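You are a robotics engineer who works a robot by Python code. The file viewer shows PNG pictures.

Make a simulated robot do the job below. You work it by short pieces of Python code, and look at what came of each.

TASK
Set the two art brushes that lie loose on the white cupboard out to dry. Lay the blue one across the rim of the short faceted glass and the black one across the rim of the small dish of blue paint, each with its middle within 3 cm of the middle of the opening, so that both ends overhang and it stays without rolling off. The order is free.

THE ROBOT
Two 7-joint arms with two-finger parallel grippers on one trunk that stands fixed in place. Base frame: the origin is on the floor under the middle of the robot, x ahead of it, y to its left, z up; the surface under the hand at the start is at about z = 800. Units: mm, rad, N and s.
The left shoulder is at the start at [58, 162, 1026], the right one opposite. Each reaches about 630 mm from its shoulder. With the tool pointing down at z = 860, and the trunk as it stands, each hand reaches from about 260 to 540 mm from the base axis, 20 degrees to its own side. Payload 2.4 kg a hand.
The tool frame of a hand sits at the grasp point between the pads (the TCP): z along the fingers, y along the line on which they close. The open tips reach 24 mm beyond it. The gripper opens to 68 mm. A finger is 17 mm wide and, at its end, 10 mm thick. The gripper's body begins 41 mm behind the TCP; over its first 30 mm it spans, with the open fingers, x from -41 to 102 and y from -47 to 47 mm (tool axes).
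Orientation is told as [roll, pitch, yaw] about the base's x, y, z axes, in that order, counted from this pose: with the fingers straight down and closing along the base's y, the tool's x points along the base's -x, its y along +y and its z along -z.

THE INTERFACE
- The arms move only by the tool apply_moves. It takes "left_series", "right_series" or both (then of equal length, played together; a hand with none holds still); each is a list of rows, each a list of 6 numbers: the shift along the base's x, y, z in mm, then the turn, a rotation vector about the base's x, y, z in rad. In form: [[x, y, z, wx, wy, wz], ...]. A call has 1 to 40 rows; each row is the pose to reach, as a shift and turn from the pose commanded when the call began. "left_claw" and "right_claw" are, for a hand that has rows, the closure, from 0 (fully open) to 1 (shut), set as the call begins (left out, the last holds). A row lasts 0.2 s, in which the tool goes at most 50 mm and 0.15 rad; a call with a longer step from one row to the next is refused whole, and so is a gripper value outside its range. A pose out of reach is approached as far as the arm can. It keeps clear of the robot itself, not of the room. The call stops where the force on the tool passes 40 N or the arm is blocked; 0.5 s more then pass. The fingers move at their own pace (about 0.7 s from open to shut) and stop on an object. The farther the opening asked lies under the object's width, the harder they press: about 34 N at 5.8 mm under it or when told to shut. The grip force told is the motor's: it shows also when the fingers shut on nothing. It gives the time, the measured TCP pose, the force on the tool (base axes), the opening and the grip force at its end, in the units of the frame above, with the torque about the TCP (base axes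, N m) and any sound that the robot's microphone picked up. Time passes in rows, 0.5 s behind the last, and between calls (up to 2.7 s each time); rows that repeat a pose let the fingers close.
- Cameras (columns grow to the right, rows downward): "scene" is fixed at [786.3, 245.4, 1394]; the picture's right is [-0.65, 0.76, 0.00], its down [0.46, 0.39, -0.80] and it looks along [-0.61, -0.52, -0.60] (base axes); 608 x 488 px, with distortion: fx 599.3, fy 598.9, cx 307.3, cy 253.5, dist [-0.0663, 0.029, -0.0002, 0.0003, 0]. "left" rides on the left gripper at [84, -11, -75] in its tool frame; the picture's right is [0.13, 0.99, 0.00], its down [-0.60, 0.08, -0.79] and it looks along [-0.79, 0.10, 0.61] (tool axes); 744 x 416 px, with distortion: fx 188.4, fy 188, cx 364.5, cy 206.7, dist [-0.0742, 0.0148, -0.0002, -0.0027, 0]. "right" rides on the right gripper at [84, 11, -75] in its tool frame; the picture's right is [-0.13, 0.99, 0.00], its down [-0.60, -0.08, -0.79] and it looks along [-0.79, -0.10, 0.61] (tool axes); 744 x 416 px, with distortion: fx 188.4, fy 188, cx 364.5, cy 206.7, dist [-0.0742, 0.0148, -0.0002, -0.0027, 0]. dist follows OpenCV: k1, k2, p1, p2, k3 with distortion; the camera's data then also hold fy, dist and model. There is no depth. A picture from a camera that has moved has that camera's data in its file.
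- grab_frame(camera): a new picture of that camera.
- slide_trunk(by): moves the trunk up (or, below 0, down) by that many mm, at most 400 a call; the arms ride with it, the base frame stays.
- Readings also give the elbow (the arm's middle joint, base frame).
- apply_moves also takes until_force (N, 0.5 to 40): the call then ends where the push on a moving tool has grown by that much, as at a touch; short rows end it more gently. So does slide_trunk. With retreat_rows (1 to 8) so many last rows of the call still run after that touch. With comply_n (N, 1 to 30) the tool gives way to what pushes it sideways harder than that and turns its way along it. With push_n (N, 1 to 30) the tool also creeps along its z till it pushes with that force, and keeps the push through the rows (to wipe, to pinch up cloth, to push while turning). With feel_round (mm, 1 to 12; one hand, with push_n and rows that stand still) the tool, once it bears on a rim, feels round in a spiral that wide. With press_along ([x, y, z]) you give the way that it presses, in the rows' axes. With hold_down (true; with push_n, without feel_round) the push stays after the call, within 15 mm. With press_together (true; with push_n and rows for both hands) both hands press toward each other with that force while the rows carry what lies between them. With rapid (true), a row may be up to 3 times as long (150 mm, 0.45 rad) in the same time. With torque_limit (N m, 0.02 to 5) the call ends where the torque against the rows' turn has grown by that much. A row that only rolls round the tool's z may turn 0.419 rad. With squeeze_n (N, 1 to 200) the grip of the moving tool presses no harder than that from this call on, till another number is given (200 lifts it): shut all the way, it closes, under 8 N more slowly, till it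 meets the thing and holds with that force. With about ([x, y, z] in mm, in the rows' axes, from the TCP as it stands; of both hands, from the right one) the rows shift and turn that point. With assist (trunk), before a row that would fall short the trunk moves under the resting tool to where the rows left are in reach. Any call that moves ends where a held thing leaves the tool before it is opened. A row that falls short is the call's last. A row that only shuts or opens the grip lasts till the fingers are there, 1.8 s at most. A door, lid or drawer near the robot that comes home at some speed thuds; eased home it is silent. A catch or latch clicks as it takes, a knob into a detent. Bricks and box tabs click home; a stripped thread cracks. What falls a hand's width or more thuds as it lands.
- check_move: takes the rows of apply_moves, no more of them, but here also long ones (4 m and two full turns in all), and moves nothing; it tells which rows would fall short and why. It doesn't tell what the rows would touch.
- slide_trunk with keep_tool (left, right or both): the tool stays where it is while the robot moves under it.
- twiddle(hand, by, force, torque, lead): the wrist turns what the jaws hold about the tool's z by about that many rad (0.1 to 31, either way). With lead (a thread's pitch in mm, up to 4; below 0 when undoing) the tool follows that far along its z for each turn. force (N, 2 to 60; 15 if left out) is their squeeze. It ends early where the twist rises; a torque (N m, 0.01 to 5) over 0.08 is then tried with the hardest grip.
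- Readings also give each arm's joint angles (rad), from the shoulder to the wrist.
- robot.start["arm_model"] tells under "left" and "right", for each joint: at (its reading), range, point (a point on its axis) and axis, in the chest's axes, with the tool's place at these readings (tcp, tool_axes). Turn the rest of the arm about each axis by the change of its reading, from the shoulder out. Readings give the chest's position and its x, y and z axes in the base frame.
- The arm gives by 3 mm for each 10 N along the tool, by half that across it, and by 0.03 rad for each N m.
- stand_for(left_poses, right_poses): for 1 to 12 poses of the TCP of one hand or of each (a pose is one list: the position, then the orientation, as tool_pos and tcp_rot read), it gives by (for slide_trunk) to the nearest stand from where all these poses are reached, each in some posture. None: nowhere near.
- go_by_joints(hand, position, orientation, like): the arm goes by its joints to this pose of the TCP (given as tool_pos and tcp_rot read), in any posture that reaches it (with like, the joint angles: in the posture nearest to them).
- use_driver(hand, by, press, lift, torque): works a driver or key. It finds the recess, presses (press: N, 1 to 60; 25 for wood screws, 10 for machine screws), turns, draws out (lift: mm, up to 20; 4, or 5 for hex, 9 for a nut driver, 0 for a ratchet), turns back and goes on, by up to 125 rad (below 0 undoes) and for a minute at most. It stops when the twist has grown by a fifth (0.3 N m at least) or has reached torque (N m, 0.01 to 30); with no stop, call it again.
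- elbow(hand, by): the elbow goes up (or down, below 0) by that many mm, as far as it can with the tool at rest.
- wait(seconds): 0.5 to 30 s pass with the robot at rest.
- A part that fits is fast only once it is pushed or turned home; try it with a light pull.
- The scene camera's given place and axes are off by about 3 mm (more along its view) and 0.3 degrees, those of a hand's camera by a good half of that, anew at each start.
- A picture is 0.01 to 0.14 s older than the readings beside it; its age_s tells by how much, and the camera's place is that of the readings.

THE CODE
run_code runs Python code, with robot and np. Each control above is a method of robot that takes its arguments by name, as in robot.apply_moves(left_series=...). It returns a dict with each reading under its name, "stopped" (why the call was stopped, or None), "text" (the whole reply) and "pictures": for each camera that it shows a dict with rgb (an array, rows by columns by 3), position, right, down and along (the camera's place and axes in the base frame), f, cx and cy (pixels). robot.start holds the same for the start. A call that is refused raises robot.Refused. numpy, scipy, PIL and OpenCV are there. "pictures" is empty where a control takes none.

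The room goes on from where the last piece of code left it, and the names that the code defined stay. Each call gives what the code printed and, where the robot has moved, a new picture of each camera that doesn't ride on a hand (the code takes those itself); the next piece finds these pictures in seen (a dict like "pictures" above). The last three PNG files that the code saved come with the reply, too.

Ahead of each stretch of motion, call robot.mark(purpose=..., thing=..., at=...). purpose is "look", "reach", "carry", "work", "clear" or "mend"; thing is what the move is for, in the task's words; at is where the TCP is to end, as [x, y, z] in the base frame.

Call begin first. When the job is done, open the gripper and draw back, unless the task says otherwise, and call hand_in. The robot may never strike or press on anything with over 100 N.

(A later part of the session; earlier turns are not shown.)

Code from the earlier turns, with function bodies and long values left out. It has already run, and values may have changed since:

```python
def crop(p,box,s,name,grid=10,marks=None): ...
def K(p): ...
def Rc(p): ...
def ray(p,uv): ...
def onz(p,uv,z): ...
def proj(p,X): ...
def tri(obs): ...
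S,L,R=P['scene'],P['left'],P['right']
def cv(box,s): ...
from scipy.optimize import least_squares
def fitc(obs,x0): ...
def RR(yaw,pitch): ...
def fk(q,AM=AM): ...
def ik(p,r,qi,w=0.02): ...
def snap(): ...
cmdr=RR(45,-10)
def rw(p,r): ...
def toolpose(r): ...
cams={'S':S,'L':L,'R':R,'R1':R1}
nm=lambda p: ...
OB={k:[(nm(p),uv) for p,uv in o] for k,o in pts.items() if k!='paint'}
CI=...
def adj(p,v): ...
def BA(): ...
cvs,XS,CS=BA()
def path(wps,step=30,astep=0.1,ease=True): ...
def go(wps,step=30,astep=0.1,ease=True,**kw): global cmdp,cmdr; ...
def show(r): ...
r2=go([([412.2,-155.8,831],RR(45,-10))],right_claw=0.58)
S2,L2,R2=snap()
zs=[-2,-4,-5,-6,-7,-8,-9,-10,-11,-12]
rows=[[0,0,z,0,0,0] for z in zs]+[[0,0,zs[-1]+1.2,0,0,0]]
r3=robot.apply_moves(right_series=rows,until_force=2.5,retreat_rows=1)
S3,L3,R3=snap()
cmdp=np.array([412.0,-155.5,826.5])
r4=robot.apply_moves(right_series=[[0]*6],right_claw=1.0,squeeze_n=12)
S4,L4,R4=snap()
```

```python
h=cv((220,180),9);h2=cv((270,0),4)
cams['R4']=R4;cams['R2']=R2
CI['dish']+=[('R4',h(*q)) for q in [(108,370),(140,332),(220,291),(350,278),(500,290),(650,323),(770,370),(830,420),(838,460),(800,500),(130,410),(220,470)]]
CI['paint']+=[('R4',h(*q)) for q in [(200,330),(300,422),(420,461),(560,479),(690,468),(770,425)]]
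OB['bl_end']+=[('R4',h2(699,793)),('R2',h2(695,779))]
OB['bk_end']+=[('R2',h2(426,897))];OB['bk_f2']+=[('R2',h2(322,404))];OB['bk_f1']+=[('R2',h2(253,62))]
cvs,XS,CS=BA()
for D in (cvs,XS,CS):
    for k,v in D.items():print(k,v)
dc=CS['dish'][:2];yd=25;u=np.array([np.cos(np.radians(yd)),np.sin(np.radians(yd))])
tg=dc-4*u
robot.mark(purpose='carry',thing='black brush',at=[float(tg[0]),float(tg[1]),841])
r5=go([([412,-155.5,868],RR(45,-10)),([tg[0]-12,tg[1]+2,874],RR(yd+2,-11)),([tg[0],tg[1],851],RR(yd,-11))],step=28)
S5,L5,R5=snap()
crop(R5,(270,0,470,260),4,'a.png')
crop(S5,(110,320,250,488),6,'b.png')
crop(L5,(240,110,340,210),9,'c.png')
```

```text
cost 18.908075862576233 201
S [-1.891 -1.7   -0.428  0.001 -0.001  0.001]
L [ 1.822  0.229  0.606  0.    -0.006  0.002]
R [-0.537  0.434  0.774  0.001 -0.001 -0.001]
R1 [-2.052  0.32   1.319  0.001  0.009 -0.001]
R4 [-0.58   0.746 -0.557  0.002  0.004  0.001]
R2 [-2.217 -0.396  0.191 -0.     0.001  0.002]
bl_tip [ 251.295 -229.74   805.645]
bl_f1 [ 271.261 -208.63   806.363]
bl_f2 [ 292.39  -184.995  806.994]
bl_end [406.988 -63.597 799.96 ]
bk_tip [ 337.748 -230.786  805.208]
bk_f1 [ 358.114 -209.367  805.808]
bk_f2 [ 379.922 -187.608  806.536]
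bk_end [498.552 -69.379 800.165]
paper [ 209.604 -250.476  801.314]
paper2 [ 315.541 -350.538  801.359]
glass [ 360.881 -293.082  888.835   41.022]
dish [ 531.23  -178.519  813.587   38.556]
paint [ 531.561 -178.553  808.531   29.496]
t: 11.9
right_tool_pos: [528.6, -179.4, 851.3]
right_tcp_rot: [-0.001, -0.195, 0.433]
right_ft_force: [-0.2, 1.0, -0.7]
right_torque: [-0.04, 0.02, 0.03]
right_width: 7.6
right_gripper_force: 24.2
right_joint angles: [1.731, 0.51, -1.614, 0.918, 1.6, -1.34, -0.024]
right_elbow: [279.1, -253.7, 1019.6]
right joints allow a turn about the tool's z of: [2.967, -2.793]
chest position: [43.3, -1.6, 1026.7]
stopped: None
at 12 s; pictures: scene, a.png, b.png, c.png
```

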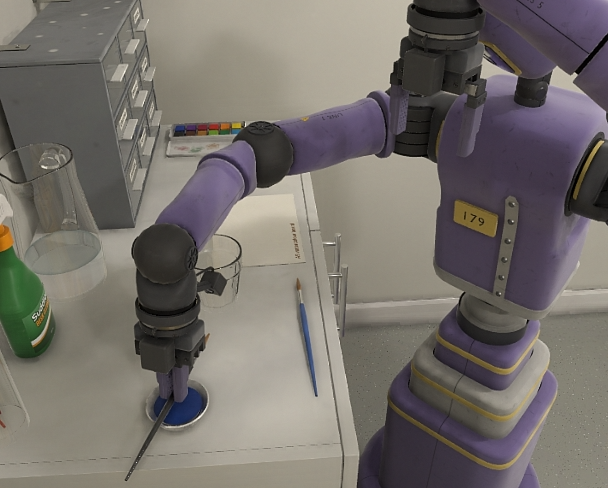

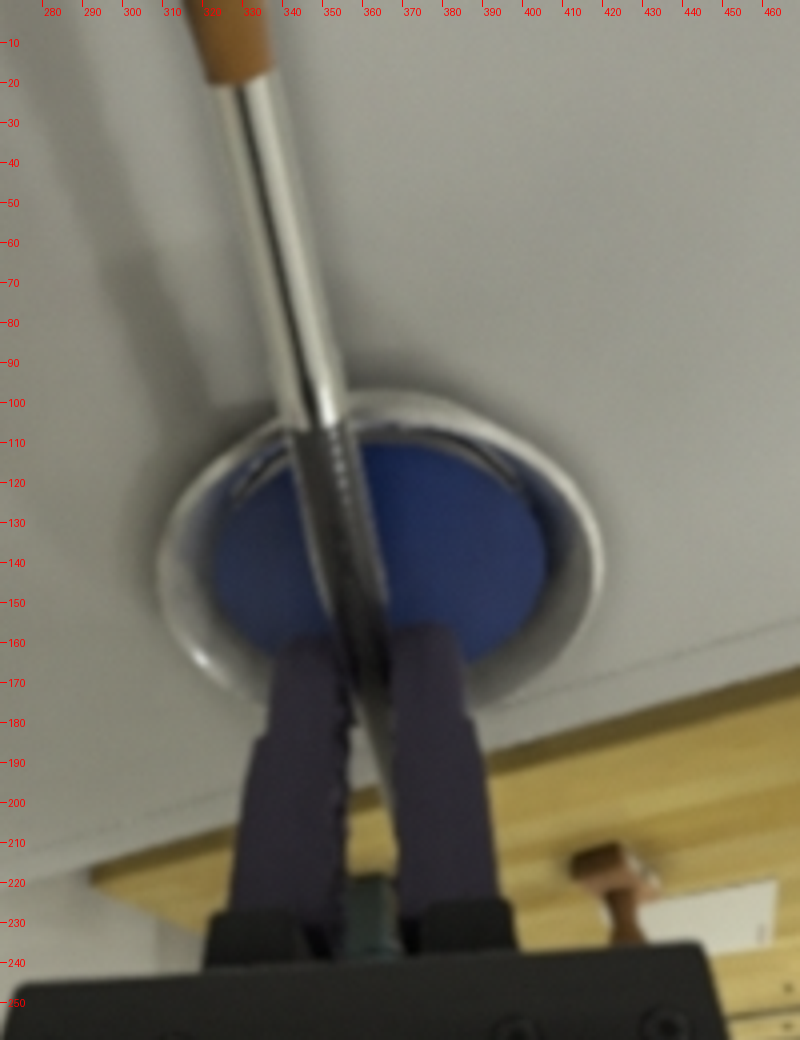

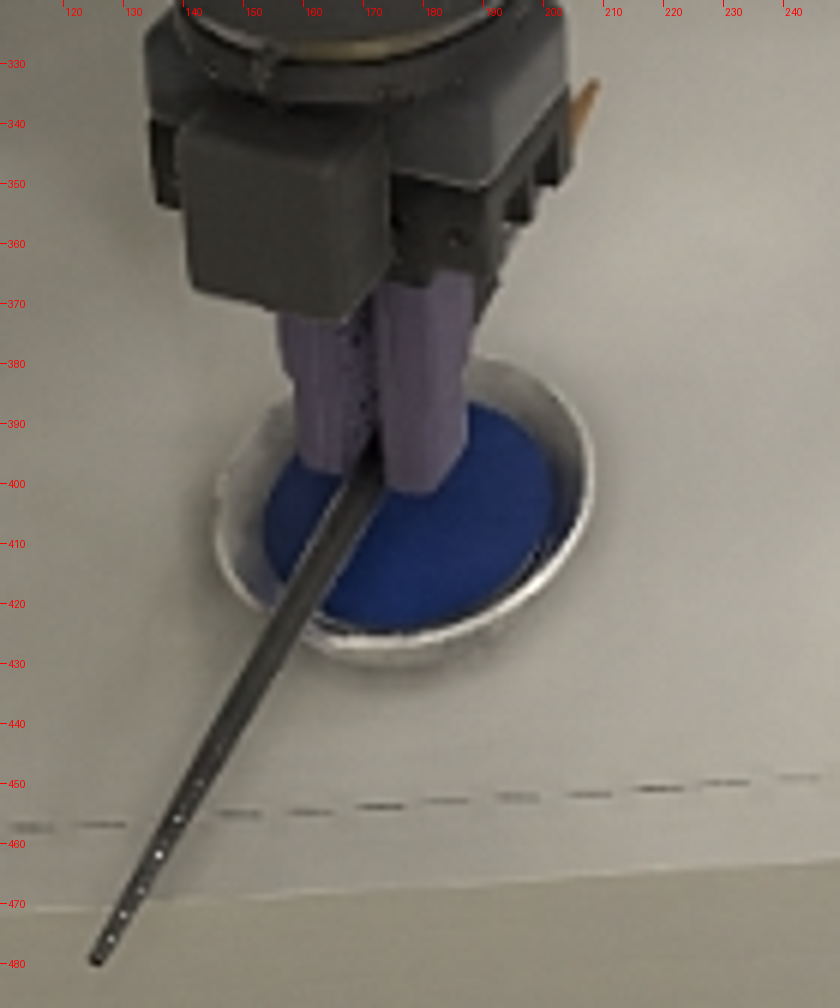

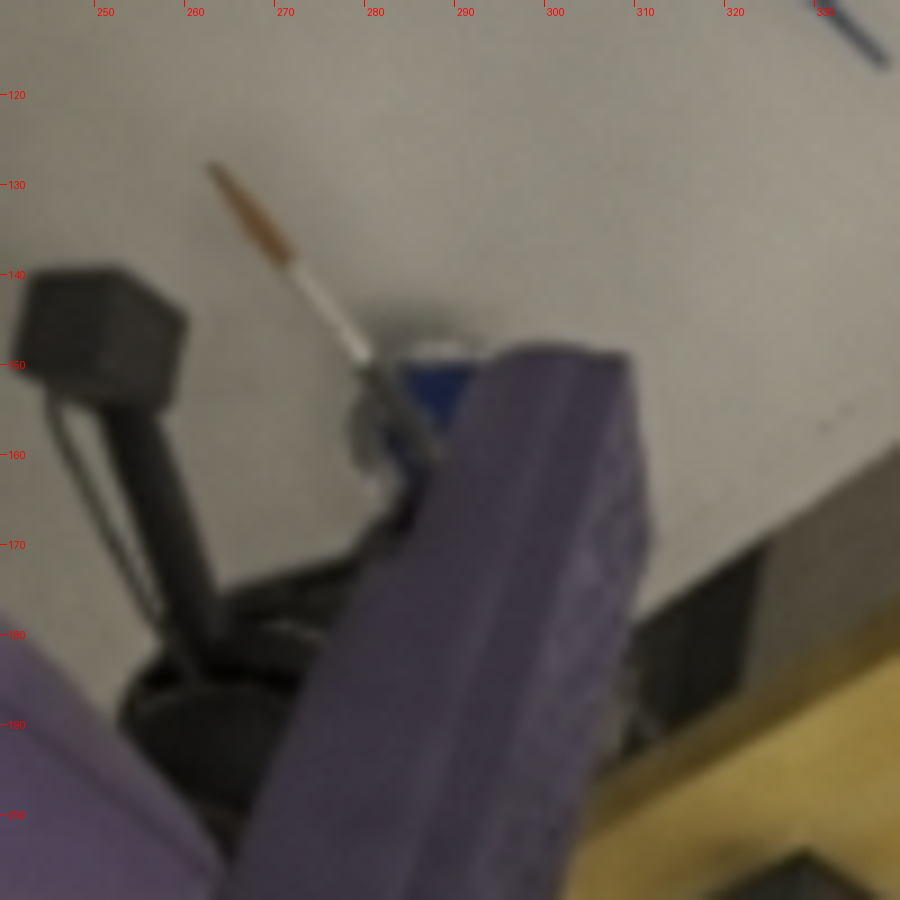

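```python
cams['R5']=R5
rim5=[h2(*q) for q in [(156,570),(175,505),(230,450),(375,388),(450,398),(530,445),(585,500),(604,565),(585,635),(520,692),(240,697),(180,645)]]
CI['dish']+=[('R5',q) for q in rim5]
CI['paint']+=[('R5',h2(*q)) for q in [(212,565),(230,615),(270,652),(547,565),(525,625),(480,657)]]
cvs,XS,CS=BA()
for D in (cvs,CS):
    for k,v in D.items():print(k,v)
Sa=adj(S,cvs['S']);La=adj(L,cvs['L'])
k5=cv((110,320),6);l5=cv((240,110),9)
print('tip',tri([(Sa,k5(597,80)),(La,l5(208,162))]))
tp4,tR4=toolpose(r4);tp5,tR5=toolpose(r5)
for k in('bk_tip','bk_f2','bk_end'):
    loc=tR4.T@(XS[k]-tp4);print(k,loc);loc[1]=0
    W=tp5+tR5@loc;print('  ',W,proj(Sa,W))
print(k5(597,80),k5(95,965))
# dish in tool frame from hand camera only
for z in (812,814,816):
    Q=np.array([onz(R5,q,z) for q in rim5]);s=least_squares(lambda x:np.linalg.norm(Q[:,:2]-x[:2],axis=1)-x[2],[530,-180,38]).x
    print(z,s,tR5.T@(np.r_[s[:2],z]-tp5))
print('finger mid',tR5.T@(onz(R5,h2(362,629),tp5[2]-25)-tp5))
```

```text
cost 22.75774772184969 225
S [-2.055 -1.872 -0.415  0.    -0.001  0.   ]
L [ 1.775  0.135  0.682 -0.    -0.007  0.002]
R [-0.519  0.379  0.894  0.001 -0.001 -0.001]
R1 [-2.116  0.205  1.589  0.001  0.009 -0.001]
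R4 [-0.641  0.558 -0.223  0.002  0.004  0.001]
R2 [-2.253 -0.534  0.4   -0.     0.001  0.001]
R5 [ 0.298  0.908 -1.349 -0.     0.001  0.   ]
glass [ 360.748 -293.174  889.189   41.009]
dish [ 531.168 -178.763  813.967   38.618]
paint [ 531.324 -178.744  808.891   29.493]
tip (array([ 434.564, -226.501,  828.03 ]), [array([-0.6, -0.5]), array([ 0.4, -0.2])])
bk_tip [107.66   -0.749   3.432]
   [ 433.333 -223.442  827.073] [[210.742 333.42 ]]
bk_f2 [48.02   0.038 12.547]
   [ 488.05  -198.158  829.686] [[191.91  364.685]]
bk_end [-115.803   -0.024   47.672]
   [ 640.128 -127.898  826.971] [[127.161 480.778]]
[209.    332.833] [125.333 480.333]
812 [ 534.55  -178.585   40.268] [ 1.981 -1.718 39.67 ]
814 [ 532.524 -179.289   39.44 ] [ 3.687 -1.508 37.294]
816 [ 530.498 -179.992   38.613] [ 5.393 -1.299 34.918]
finger mid [ 9.232 -4.089 23.664]
at 12 s; pictures: none, as the robot has not moved
```

```python
n=np.array([-u[1],u[0]]);dx=2.0*n
rv=(RR(yd,-10.7)*cmdr.inv()).as_rotvec()
zs=[-3,-6,-7.5,-8.3,-9,-9.6,-10.2,-10.8,-11.4,-12,-12.6,-13.2]
rows=[[dx[0]*min(1,(i+1)/2),dx[1]*min(1,(i+1)/2),z]+list(rv*min(1,(i+1)/2)) for i,z in enumerate(zs)]
last=list(rows[-1]);last[2]+=0.2
r6=robot.apply_moves(right_series=rows+[last],until_force=1.5,retreat_rows=1);show(r6)
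S6,L6,R6=snap()
crop(R6,(270,0,470,260),4,'a.png')
crop(S6,(110,320,250,488),6,'b.png')
```

```text
t: 13.8
right_tool_pos: [526.9, -179.4, 843.0]
right_tcp_rot: [-0.001, -0.186, 0.432]
right_ft_force: [0.0, 0.7, -0.6]
right_torque: [-0.01, 0.03, 0.01]
right_width: 7.6
right_gripper_force: 24.8
right_joint angles: [1.716, 0.501, -1.616, 0.909, 1.595, -1.333, -0.026]
right_elbow: [280.1, -253.0, 1020.7]
right joints allow a turn about the tool's z of: [2.967, -2.967]
a touch in row 5; it went on from row 13
chest position: [43.3, -1.5, 1026.7]
stopped: None
at 14 s; pictures: scene, a.png, b.png
```

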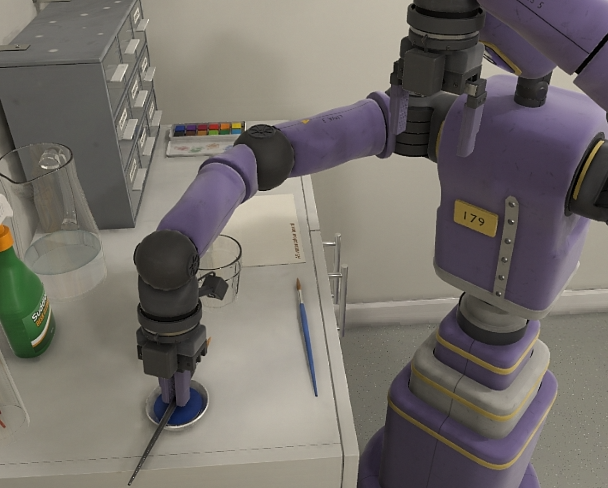

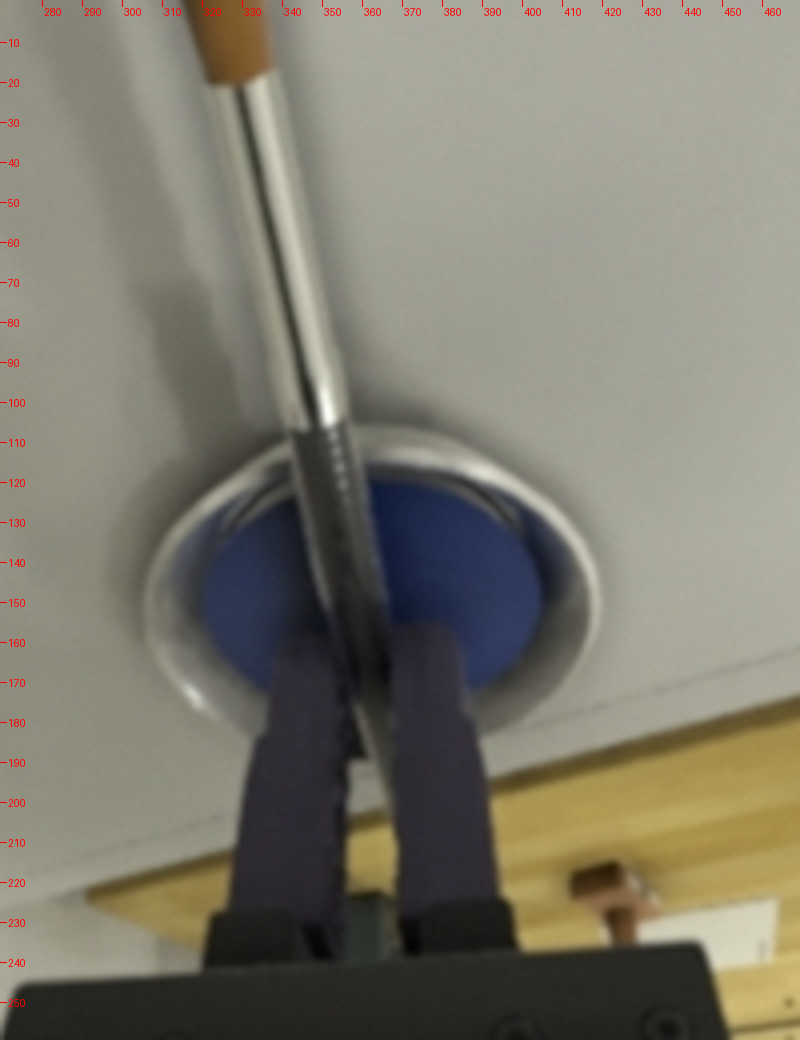

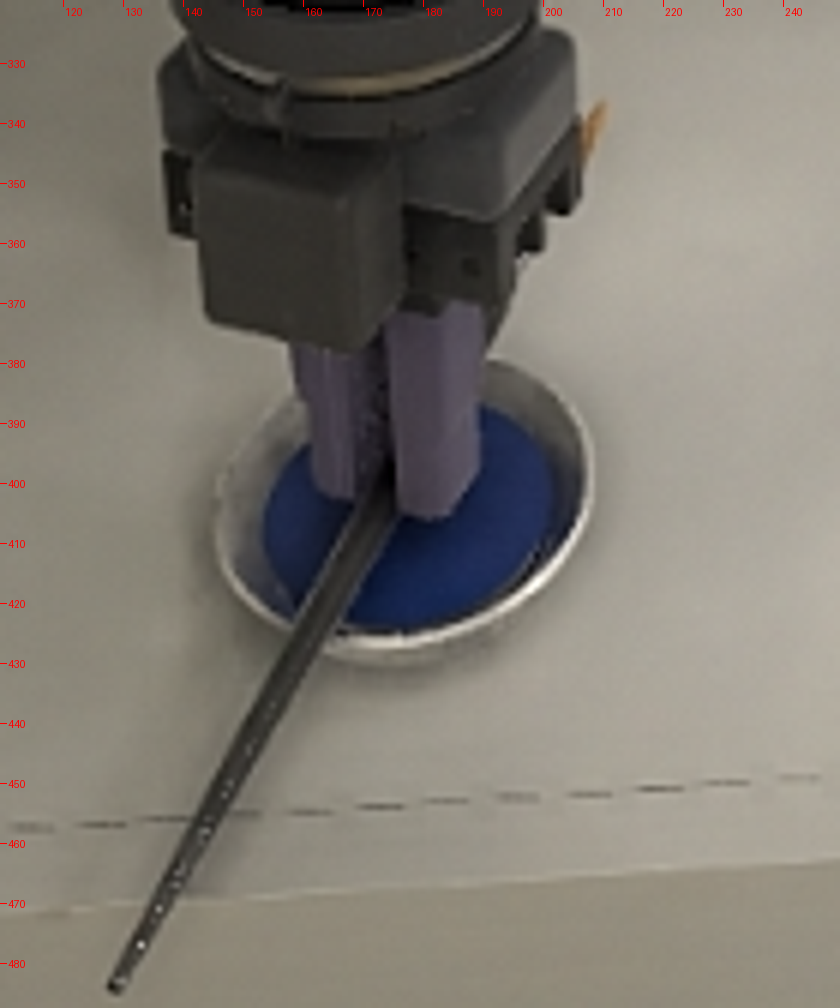

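```python
R4a=adj(R4,cvs['R4'])
base=[h(*q) for q in [(300,188),(360,178),(430,175),(520,184),(620,208),(690,238),(730,265)]]
for z in (797,798,799,800,801):
    print(z,[round(np.linalg.norm(onz(R4a,q,z)[:2]-CS['dish'][:2]),1) for q in base])
# brush line in the scene: where it crosses the rim's vertical plane for given lateral offsets
tp6,tR6=toolpose(r6)
o,d1=ray(Sa,k5(605,101));_,d2=ray(Sa,k5(114,992))
n3=np.r_[n,0];C=CS['dish'][:3]
for off in (-2,-1,0,1,2):
    A=[o+dd*(((C-o)@n3+off)/(dd@n3)) for dd in (d1,d2)];print(off,A[0],A[1],np.linalg.norm(A[0]-A[1]))
rim6=[h2(*q) for q in [(143,612),(165,540),(225,480),(375,424),(450,432),(530,480),(582,535),(601,602),(580,672),(515,728),(230,733),(170,685)]]
# hand camera, nominal mount, shifted so that the finger middle lies at y=0
def toolcam(dy=0):
    q=dict(R6);q['position']=np.array([84,11+dy,-75.]);q['right'],q['down'],q['along']=(tR6.T@Rc(R6)).T;return q
TC=toolcam();fm=onz(TC,h2(362,629),24);print('fm',fm,tR6.T@(R6['position']-tp6));TC=toolcam(-fm[1])
W=dict(R6);W['position']=tp6+tR6@TC['position']
for z in (812,814,816,818):
    Q=np.array([onz(W,q,z) for q in rim6]);s=least_squares(lambda x:np.linalg.norm(Q[:,:2]-x[:2],axis=1)-x[2],[530,-180,38]).x
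    print(z,s,tR6.T@(np.r_[s[:2],z]-tp6))
```

```text
797 [np.float64(29.6), np.float64(29.0), np.float64(28.8), np.float64(28.4), np.float64(28.3), np.float64(28.0), np.float64(27.8)]
798 [np.float64(30.7), np.float64(30.5), np.float64(30.5), np.float64(30.3), np.float64(30.1), np.float64(29.6), np.float64(29.0)]
799 [np.float64(31.9), np.float64(32.0), np.float64(32.3), np.float64(32.3), np.float64(31.9), np.float64(31.2), np.float64(30.3)]
800 [np.float64(33.2), np.float64(33.6), np.float64(34.1), np.float64(34.2), np.float64(33.8), np.float64(32.8), np.float64(31.7)]
801 [np.float64(34.5), np.float64(35.2), np.float64(35.9), np.float64(36.1), np.float64(35.7), np.float64(34.5), np.float64(33.1)]
-2 [ 431.765 -227.322  817.883] [ 639.116 -130.632  815.069] 228.80370157728814
-1 [ 433.034 -225.627  819.955] [ 639.639 -129.285  817.152] 227.97998643658875
0 [ 434.303 -223.931  822.028] [ 640.161 -127.938  819.234] 227.15627129588935
1 [ 435.572 -222.236  824.101] [ 640.684 -126.591  821.317] 226.33255615519005
2 [ 436.841 -220.541  826.173] [ 641.206 -125.244  823.4  ] 225.50884101449083
fm [ 8.802 -1.671 24.   ] [ 83.603   9.586 -75.879]
812 [ 531.602 -176.409   40.041] [ 0.306  0.78  31.486]
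814 [ 529.412 -177.122   39.142] [ 2.183  1.046 29.097]
816 [ 527.223 -177.835   38.244] [ 4.061  1.313 26.708]
818 [ 525.034 -178.548   37.346] [ 5.938  1.58  24.32 ]
at 14 s; pictures: none, as the robot has not moved
```

```python
cmdp=np.array([tg[0]+dx[0],tg[1]+dx[1],843.2]);cmdr=RR(yd,-10.7)
robot.mark(purpose='clear',thing='black brush',at=[float(cmdp[0]),float(cmdp[1]),843])
r7=robot.apply_moves(right_series=[[0]*6],right_claw=0.68);show(r7)
S7,L7,R7=snap()
crop(R7,(270,0,470,260),4,'a.png')
crop(S7,(110,320,250,488),6,'b.png')
S7b,L7b,R7b=snap()
crop(R7b,(270,0,470,260),4,'c.png')
```

```text
t: 14.4
right_tool_pos: [526.7, -177.9, 843.7]
right_tcp_rot: [0.001, -0.186, 0.432]
right_ft_force: [-0.3, 0.2, 0.7]
right_mean force: [-0.16, 0.1, -0.07]
right_torque: [0.0, 0.02, -0.03]
right_width: 21.5
right_gripper_force: 0.0
right_joint angles: [1.716, 0.499, -1.616, 0.908, 1.595, -1.335, -0.024]
right_elbow: [280.1, -253.0, 1020.7]
right joints allow a turn about the tool's z of: [2.967, -2.967]
chest position: [43.4, -1.6, 1026.7]
stopped: None
at 14 s; pictures: scene, a.png, b.png, c.png
```

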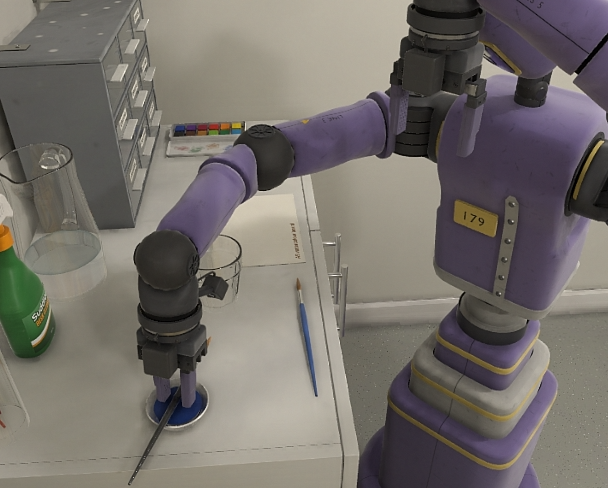

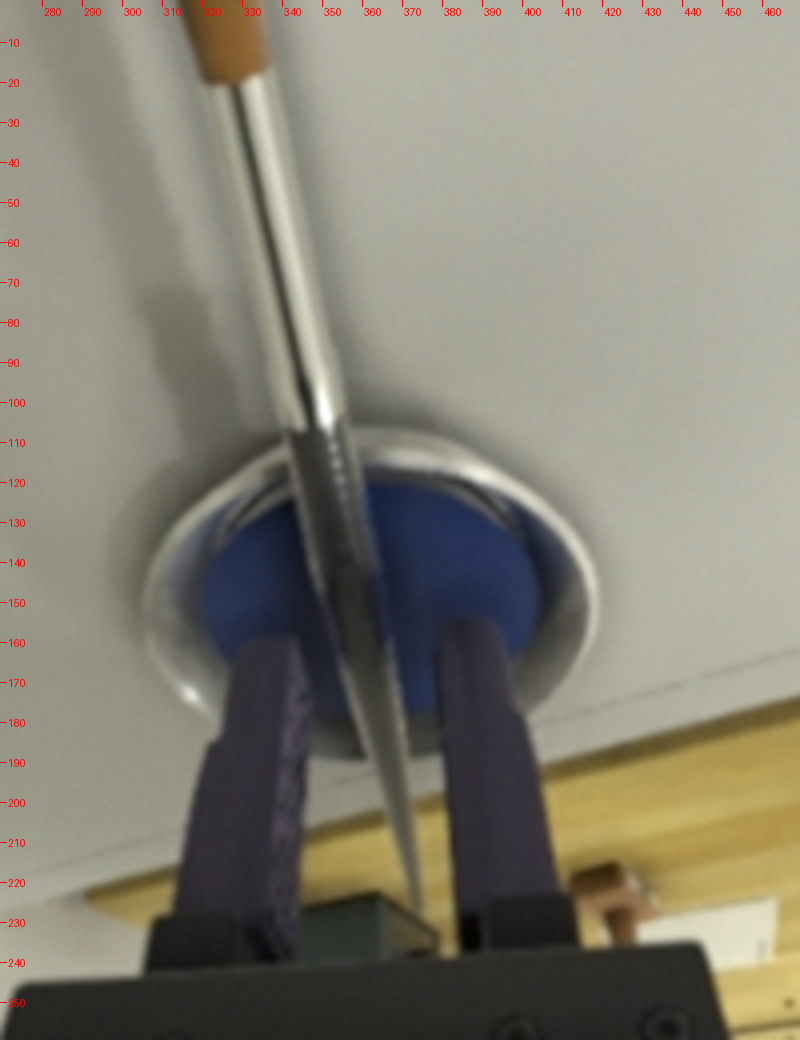

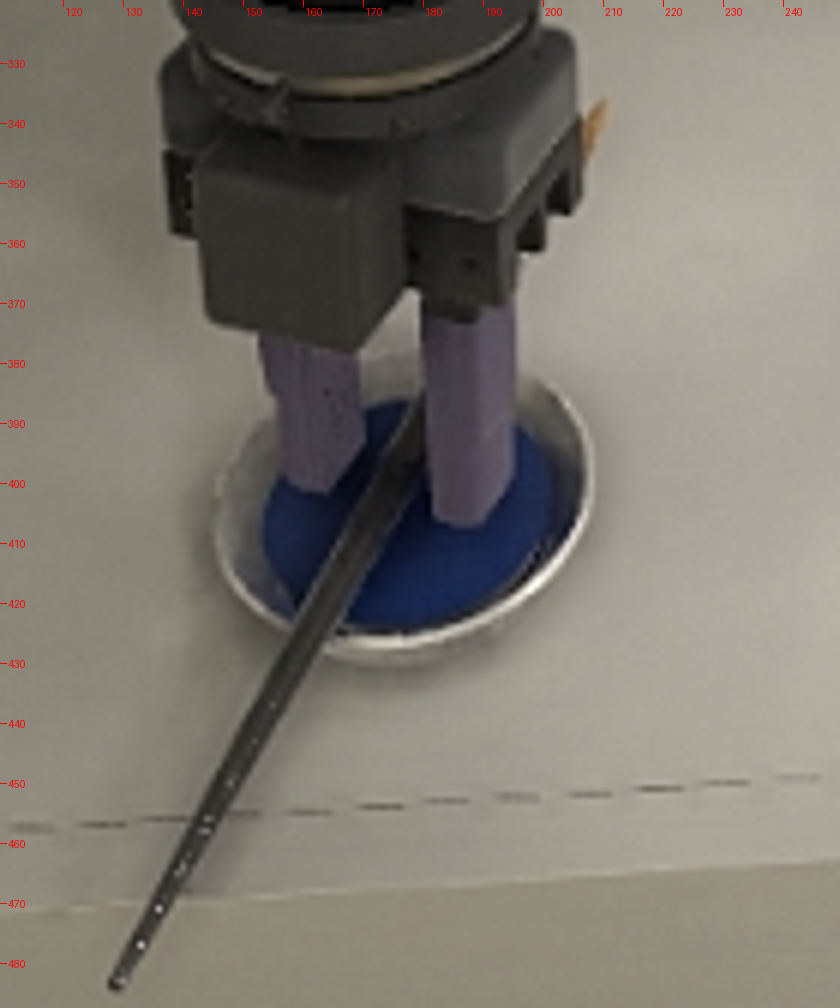

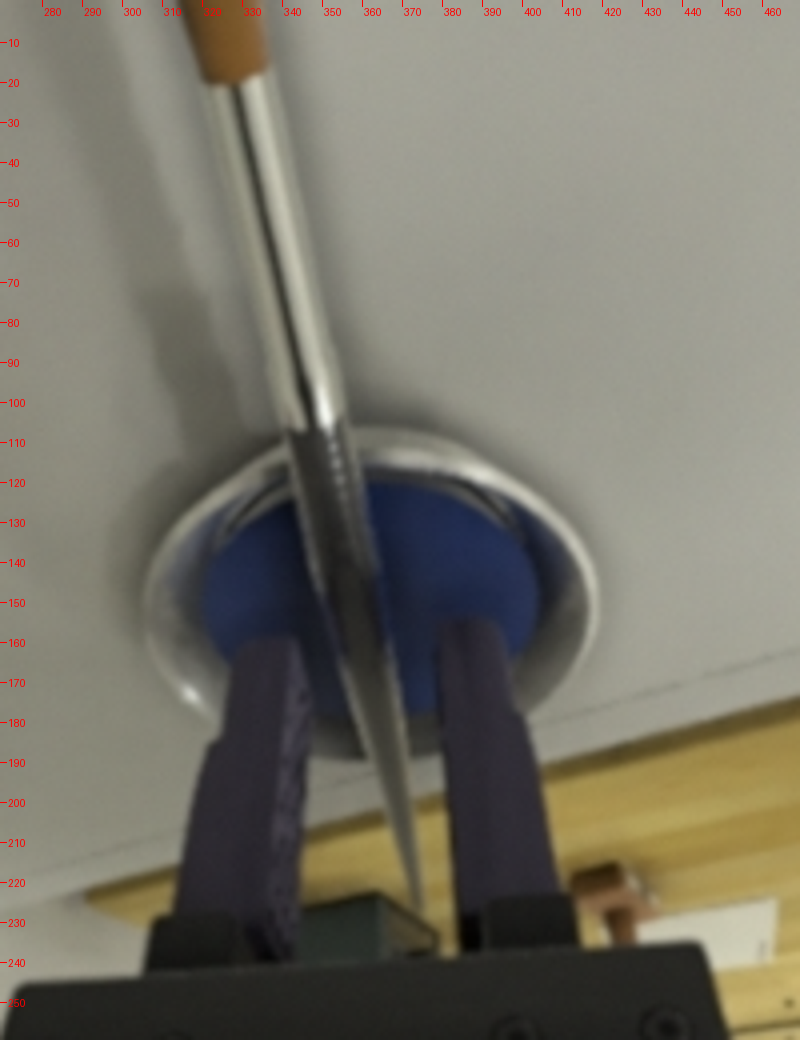

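```python
up=cmdp+np.r_[-8*u,38]
robot.mark(purpose='clear',thing='black brush',at=up.tolist())
r8=go([(up,cmdr)],step=20)
if r8['stopped'] is None:
    robot.mark(purpose='reach',thing='blue brush',at=[326.4,-149.6,825.5])
    r9=go([([440,-165,905],RR(35,-5)),([326.4,-149.6,895],RR(46.8,0)),([326.4,-149.6,831],RR(46.8,0))],step=38,right_claw=0.58)
    S9,L9,R9=snap()
    crop(R9,(270,0,470,260),4,'a.png')
    crop(S9,(260,270,350,410),7,'b.png')
    crop(S9,(110,320,250,488),6,'c.png')
```

```text
t: 15.4
right_tool_pos: [518.7, -181.7, 883.2]
right_tcp_rot: [0.001, -0.186, 0.432]
right_ft_force: [-0.5, -0.3, -0.4]
right_torque: [-0.02, 0.02, -0.02]
right_width: 21.5
right_gripper_force: 0.1
right_joint angles: [1.796, 0.553, -1.587, 1.002, 1.602, -1.429, 0.016]
right_elbow: [273.6, -268.5, 1038.1]
right joints allow a turn about the tool's z of: [2.967, -2.967]
chest position: [43.2, -1.7, 1026.7]
stopped: None
t: 18.3
right_tool_pos: [327.1, -151.0, 831.9]
right_tcp_rot: [0.0, 0.0, 0.814]
right_ft_force: [-0.1, -0.7, -0.6]
right_torque: [0.0, 0.0, 0.0]
right_width: 28.9
right_gripper_force: 0.1
right_joint angles: [1.742, 0.96, -1.682, 2.154, 1.517, -1.482, 0.38]
right_elbow: [215.1, -343.3, 1021.1]
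right joints allow a turn about the tool's z of: [2.618, -3.316]
chest position: [44.2, -1.8, 1024.3]
stopped: None
at 18 s; pictures: scene, a.png, b.png, c.png
```

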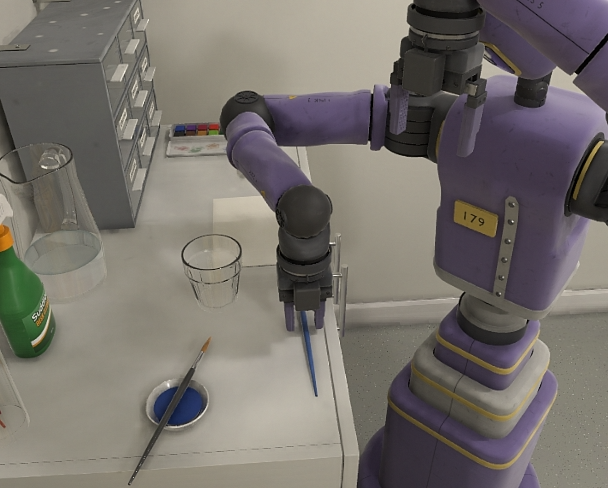

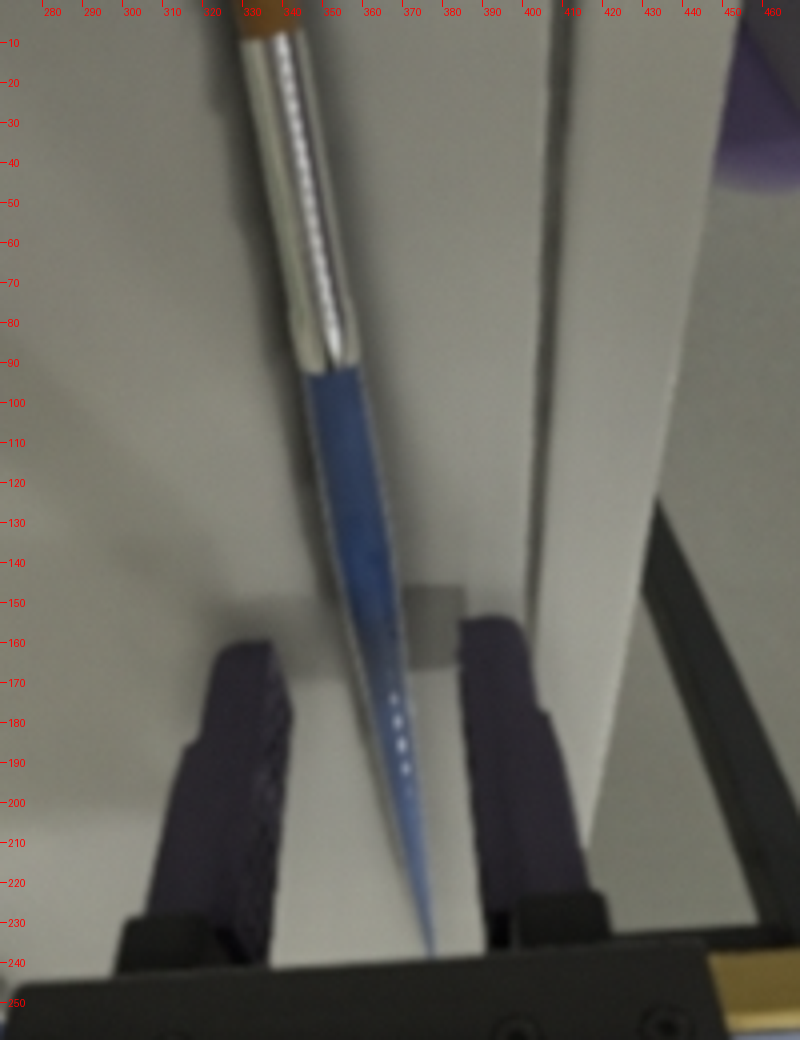

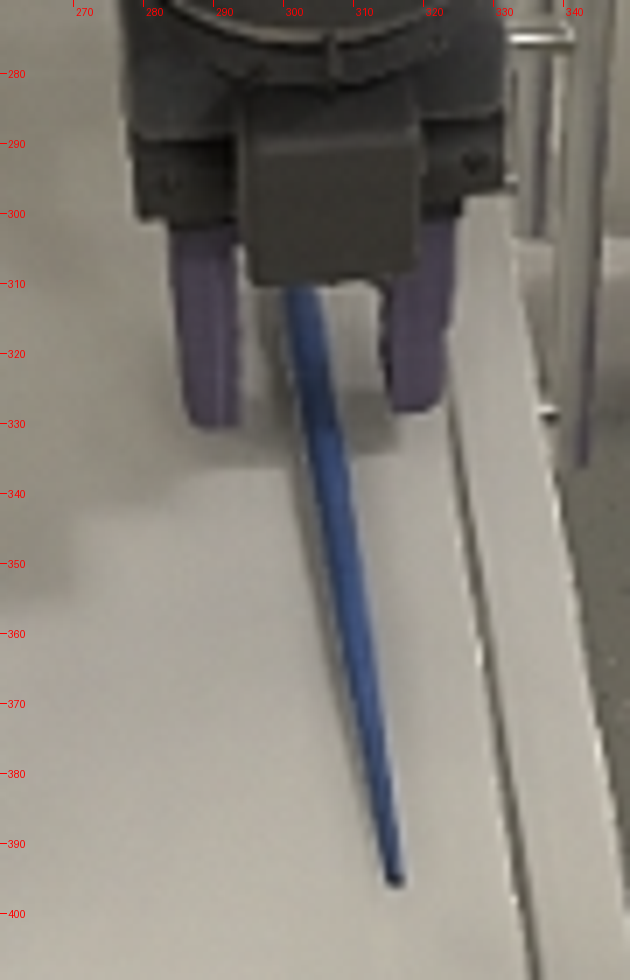

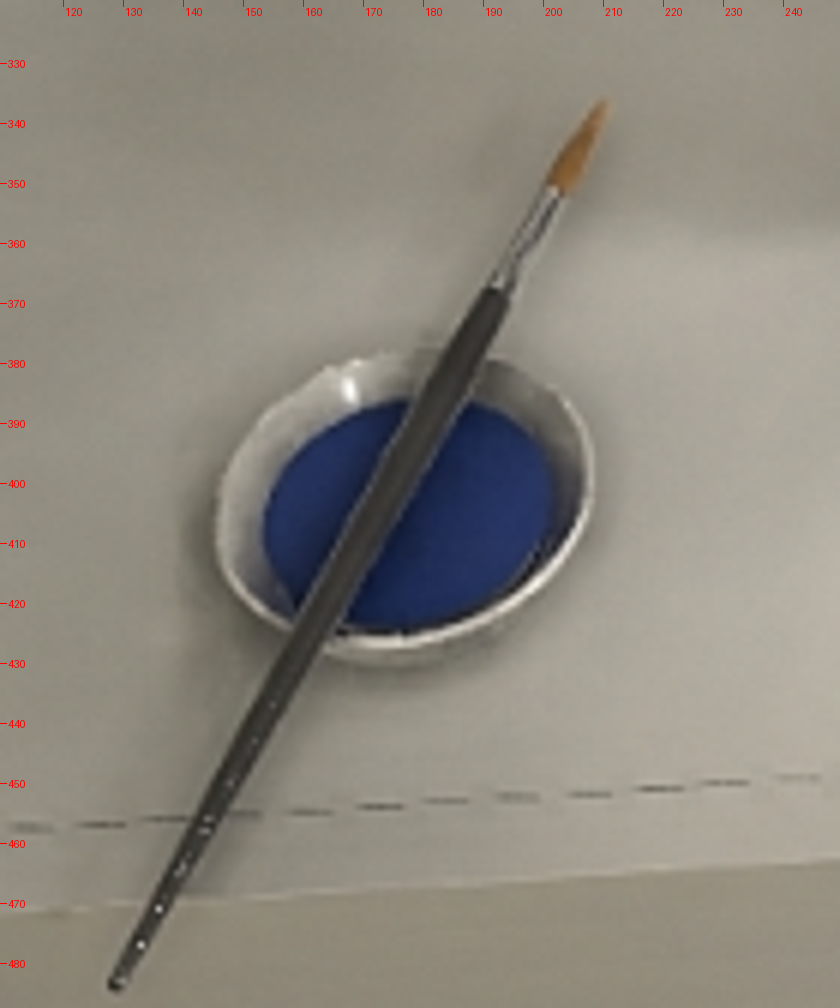

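```python
r10=go([(cmdp+np.array([-0.7,0.65,-5.9]),cmdr)],step=3,until_force=3)
if r10['stopped'] is None:
    r11=robot.apply_moves(right_series=[[0]*6],right_claw=1.0,squeeze_n=12);show(r11)
S11,L11,R11=snap()
crop(R11,(270,0,470,260),4,'a.png')
crop(S11,(260,270,350,410),7,'b.png')
gc=CS['glass'][:2]
wps=[([cmdp[0],cmdp[1],935],RR(46.8,0)),([gc[0]-2,gc[1]+8,950],RR(36,-0.8)),([gc[0],gc[1],925],RR(35,-0.8))]
rows=path(wps,30);print((rows[:,:3]+cmdp).round());print(robot.check_move(right_series=rows.tolist())['text'])
```

```text
t: 19.4
right_tool_pos: [326.3, -148.0, 825.9]
right_tcp_rot: [0.0, -0.001, 0.814]
right_ft_force: [0.1, 0.2, 0.1]
right_torque: [0.03, -0.03, -0.02]
right_width: 28.9
right_gripper_force: 0.0
right_joint angles: [1.724, 0.955, -1.691, 2.152, 1.496, -1.468, 0.387]
right_elbow: [216.4, -343.8, 1017.7]
right joints allow a turn about the tool's z of: [2.618, -3.316]
chest position: [44.2, -1.8, 1024.3]
stopped: None
t: 21.4
right_tool_pos: [325.8, -149.3, 826.1]
right_tcp_rot: [0.003, 0.0, 0.816]
right_ft_force: [0.6, 0.2, 0.3]
right_mean force: [0.11, -0.05, -0.03]
right_torque: [0.0, -0.04, 0.04]
right_width: 7.6
right_gripper_force: 26.2
right_joint angles: [1.723, 0.958, -1.688, 2.152, 1.501, -1.47, 0.384]
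right_elbow: [218.4, -344.1, 1016.3]
right joints allow a turn about the tool's z of: [2.618, -3.316]
chest position: [44.2, -1.8, 1024.3]
stopped: None
[[ 326. -149.  829.]
 [ 326. -149.  841.]
 [ 326. -149.  859.]
 [ 326. -150.  881.]
 [ 327. -155.  907.]
 [ 331. -172.  928.]
 [ 337. -197.  939.]
 [ 344. -224.  943.]
 [ 350. -249.  945.]
 [ 355. -271.  945.]
 [ 359. -287.  939.]
 [ 360. -292.  929.]
 [ 361. -293.  925.]]
every row is in reach
at 21 s; pictures: scene, a.png, b.png
```

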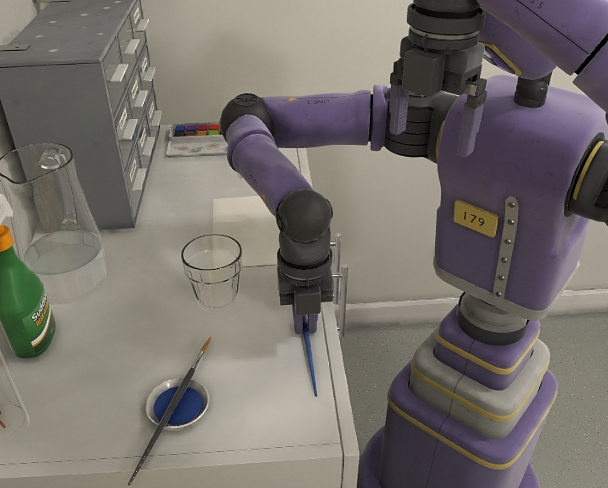

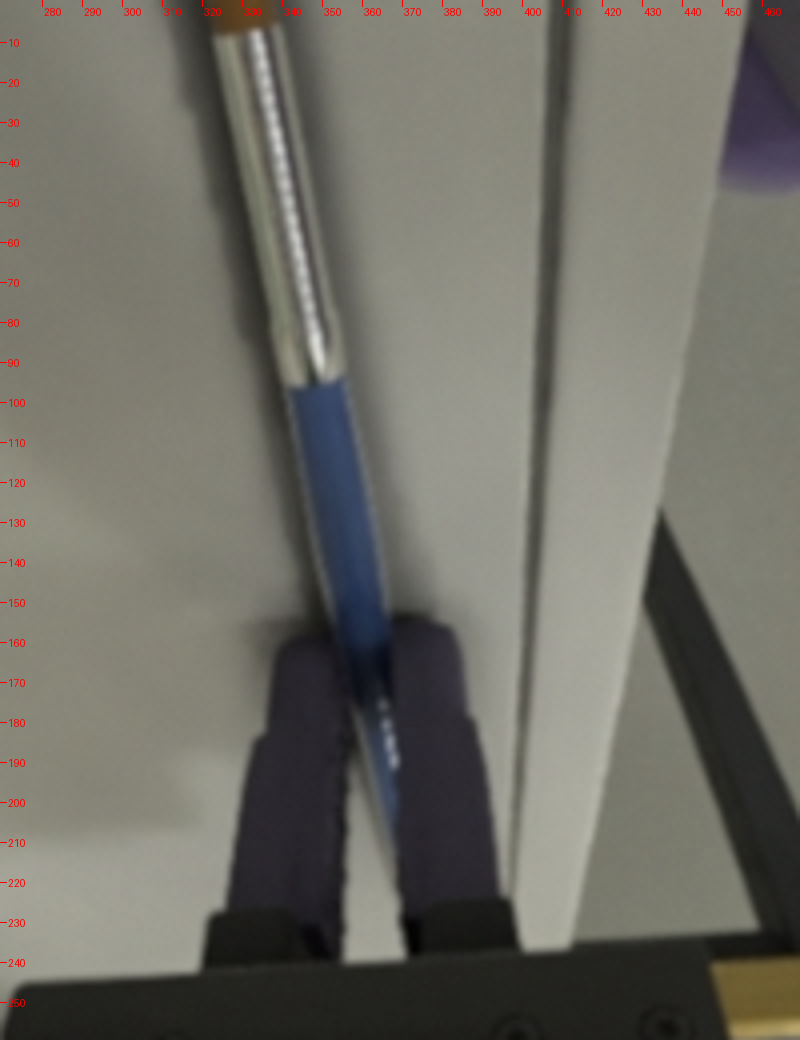

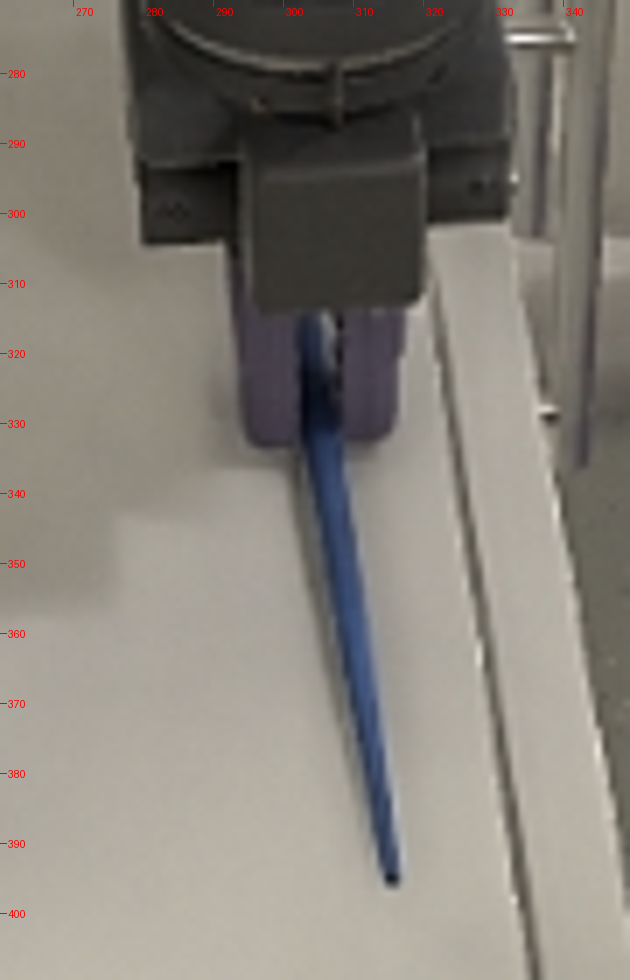

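```python
robot.mark(purpose='carry',thing='blue brush',at=[float(gc[0]),float(gc[1]),917])
wps=[([cmdp[0],cmdp[1],938],RR(46.8,0)),([gc[0]-2,gc[1]+8,950],RR(46.8,-0.7)),([gc[0],gc[1],926],RR(46.8,-0.7))]
r12=go(wps,step=30)
S12,L12,R12=snap()
crop(R12,(270,0,470,260),4,'a.png')
crop(S12,(165,190,265,330),7,'b.png')
crop(L12,(110,10,290,190),6,'c.png')
```

```text
t: 23.3
right_tool_pos: [339.4, -214.9, 944.3]
right_tcp_rot: [0.005, -0.006, 0.817]
right_ft_force: [0.0, -0.3, -0.1]
right_torque: [-0.04, 0.01, -0.02]
right_width: 0.0
right_gripper_force: 16.4
right_joint angles: [1.984, 1.115, -1.508, 1.988, 1.799, -1.784, 0.086]
right_elbow: [181.6, -363.2, 1058.1]
right joints allow a turn about the tool's z of: [2.967, -2.967]
chest position: [43.3, -1.6, 1026.3]
stopped in row 8 (right hand): the held thing left the tool; the commanded pose is now the measured one
stopped: stopped in row 8 (right hand): the held thing left the tool; the commanded pose is now the measured one
at 23 s; pictures: scene, a.png, b.png, c.png
```

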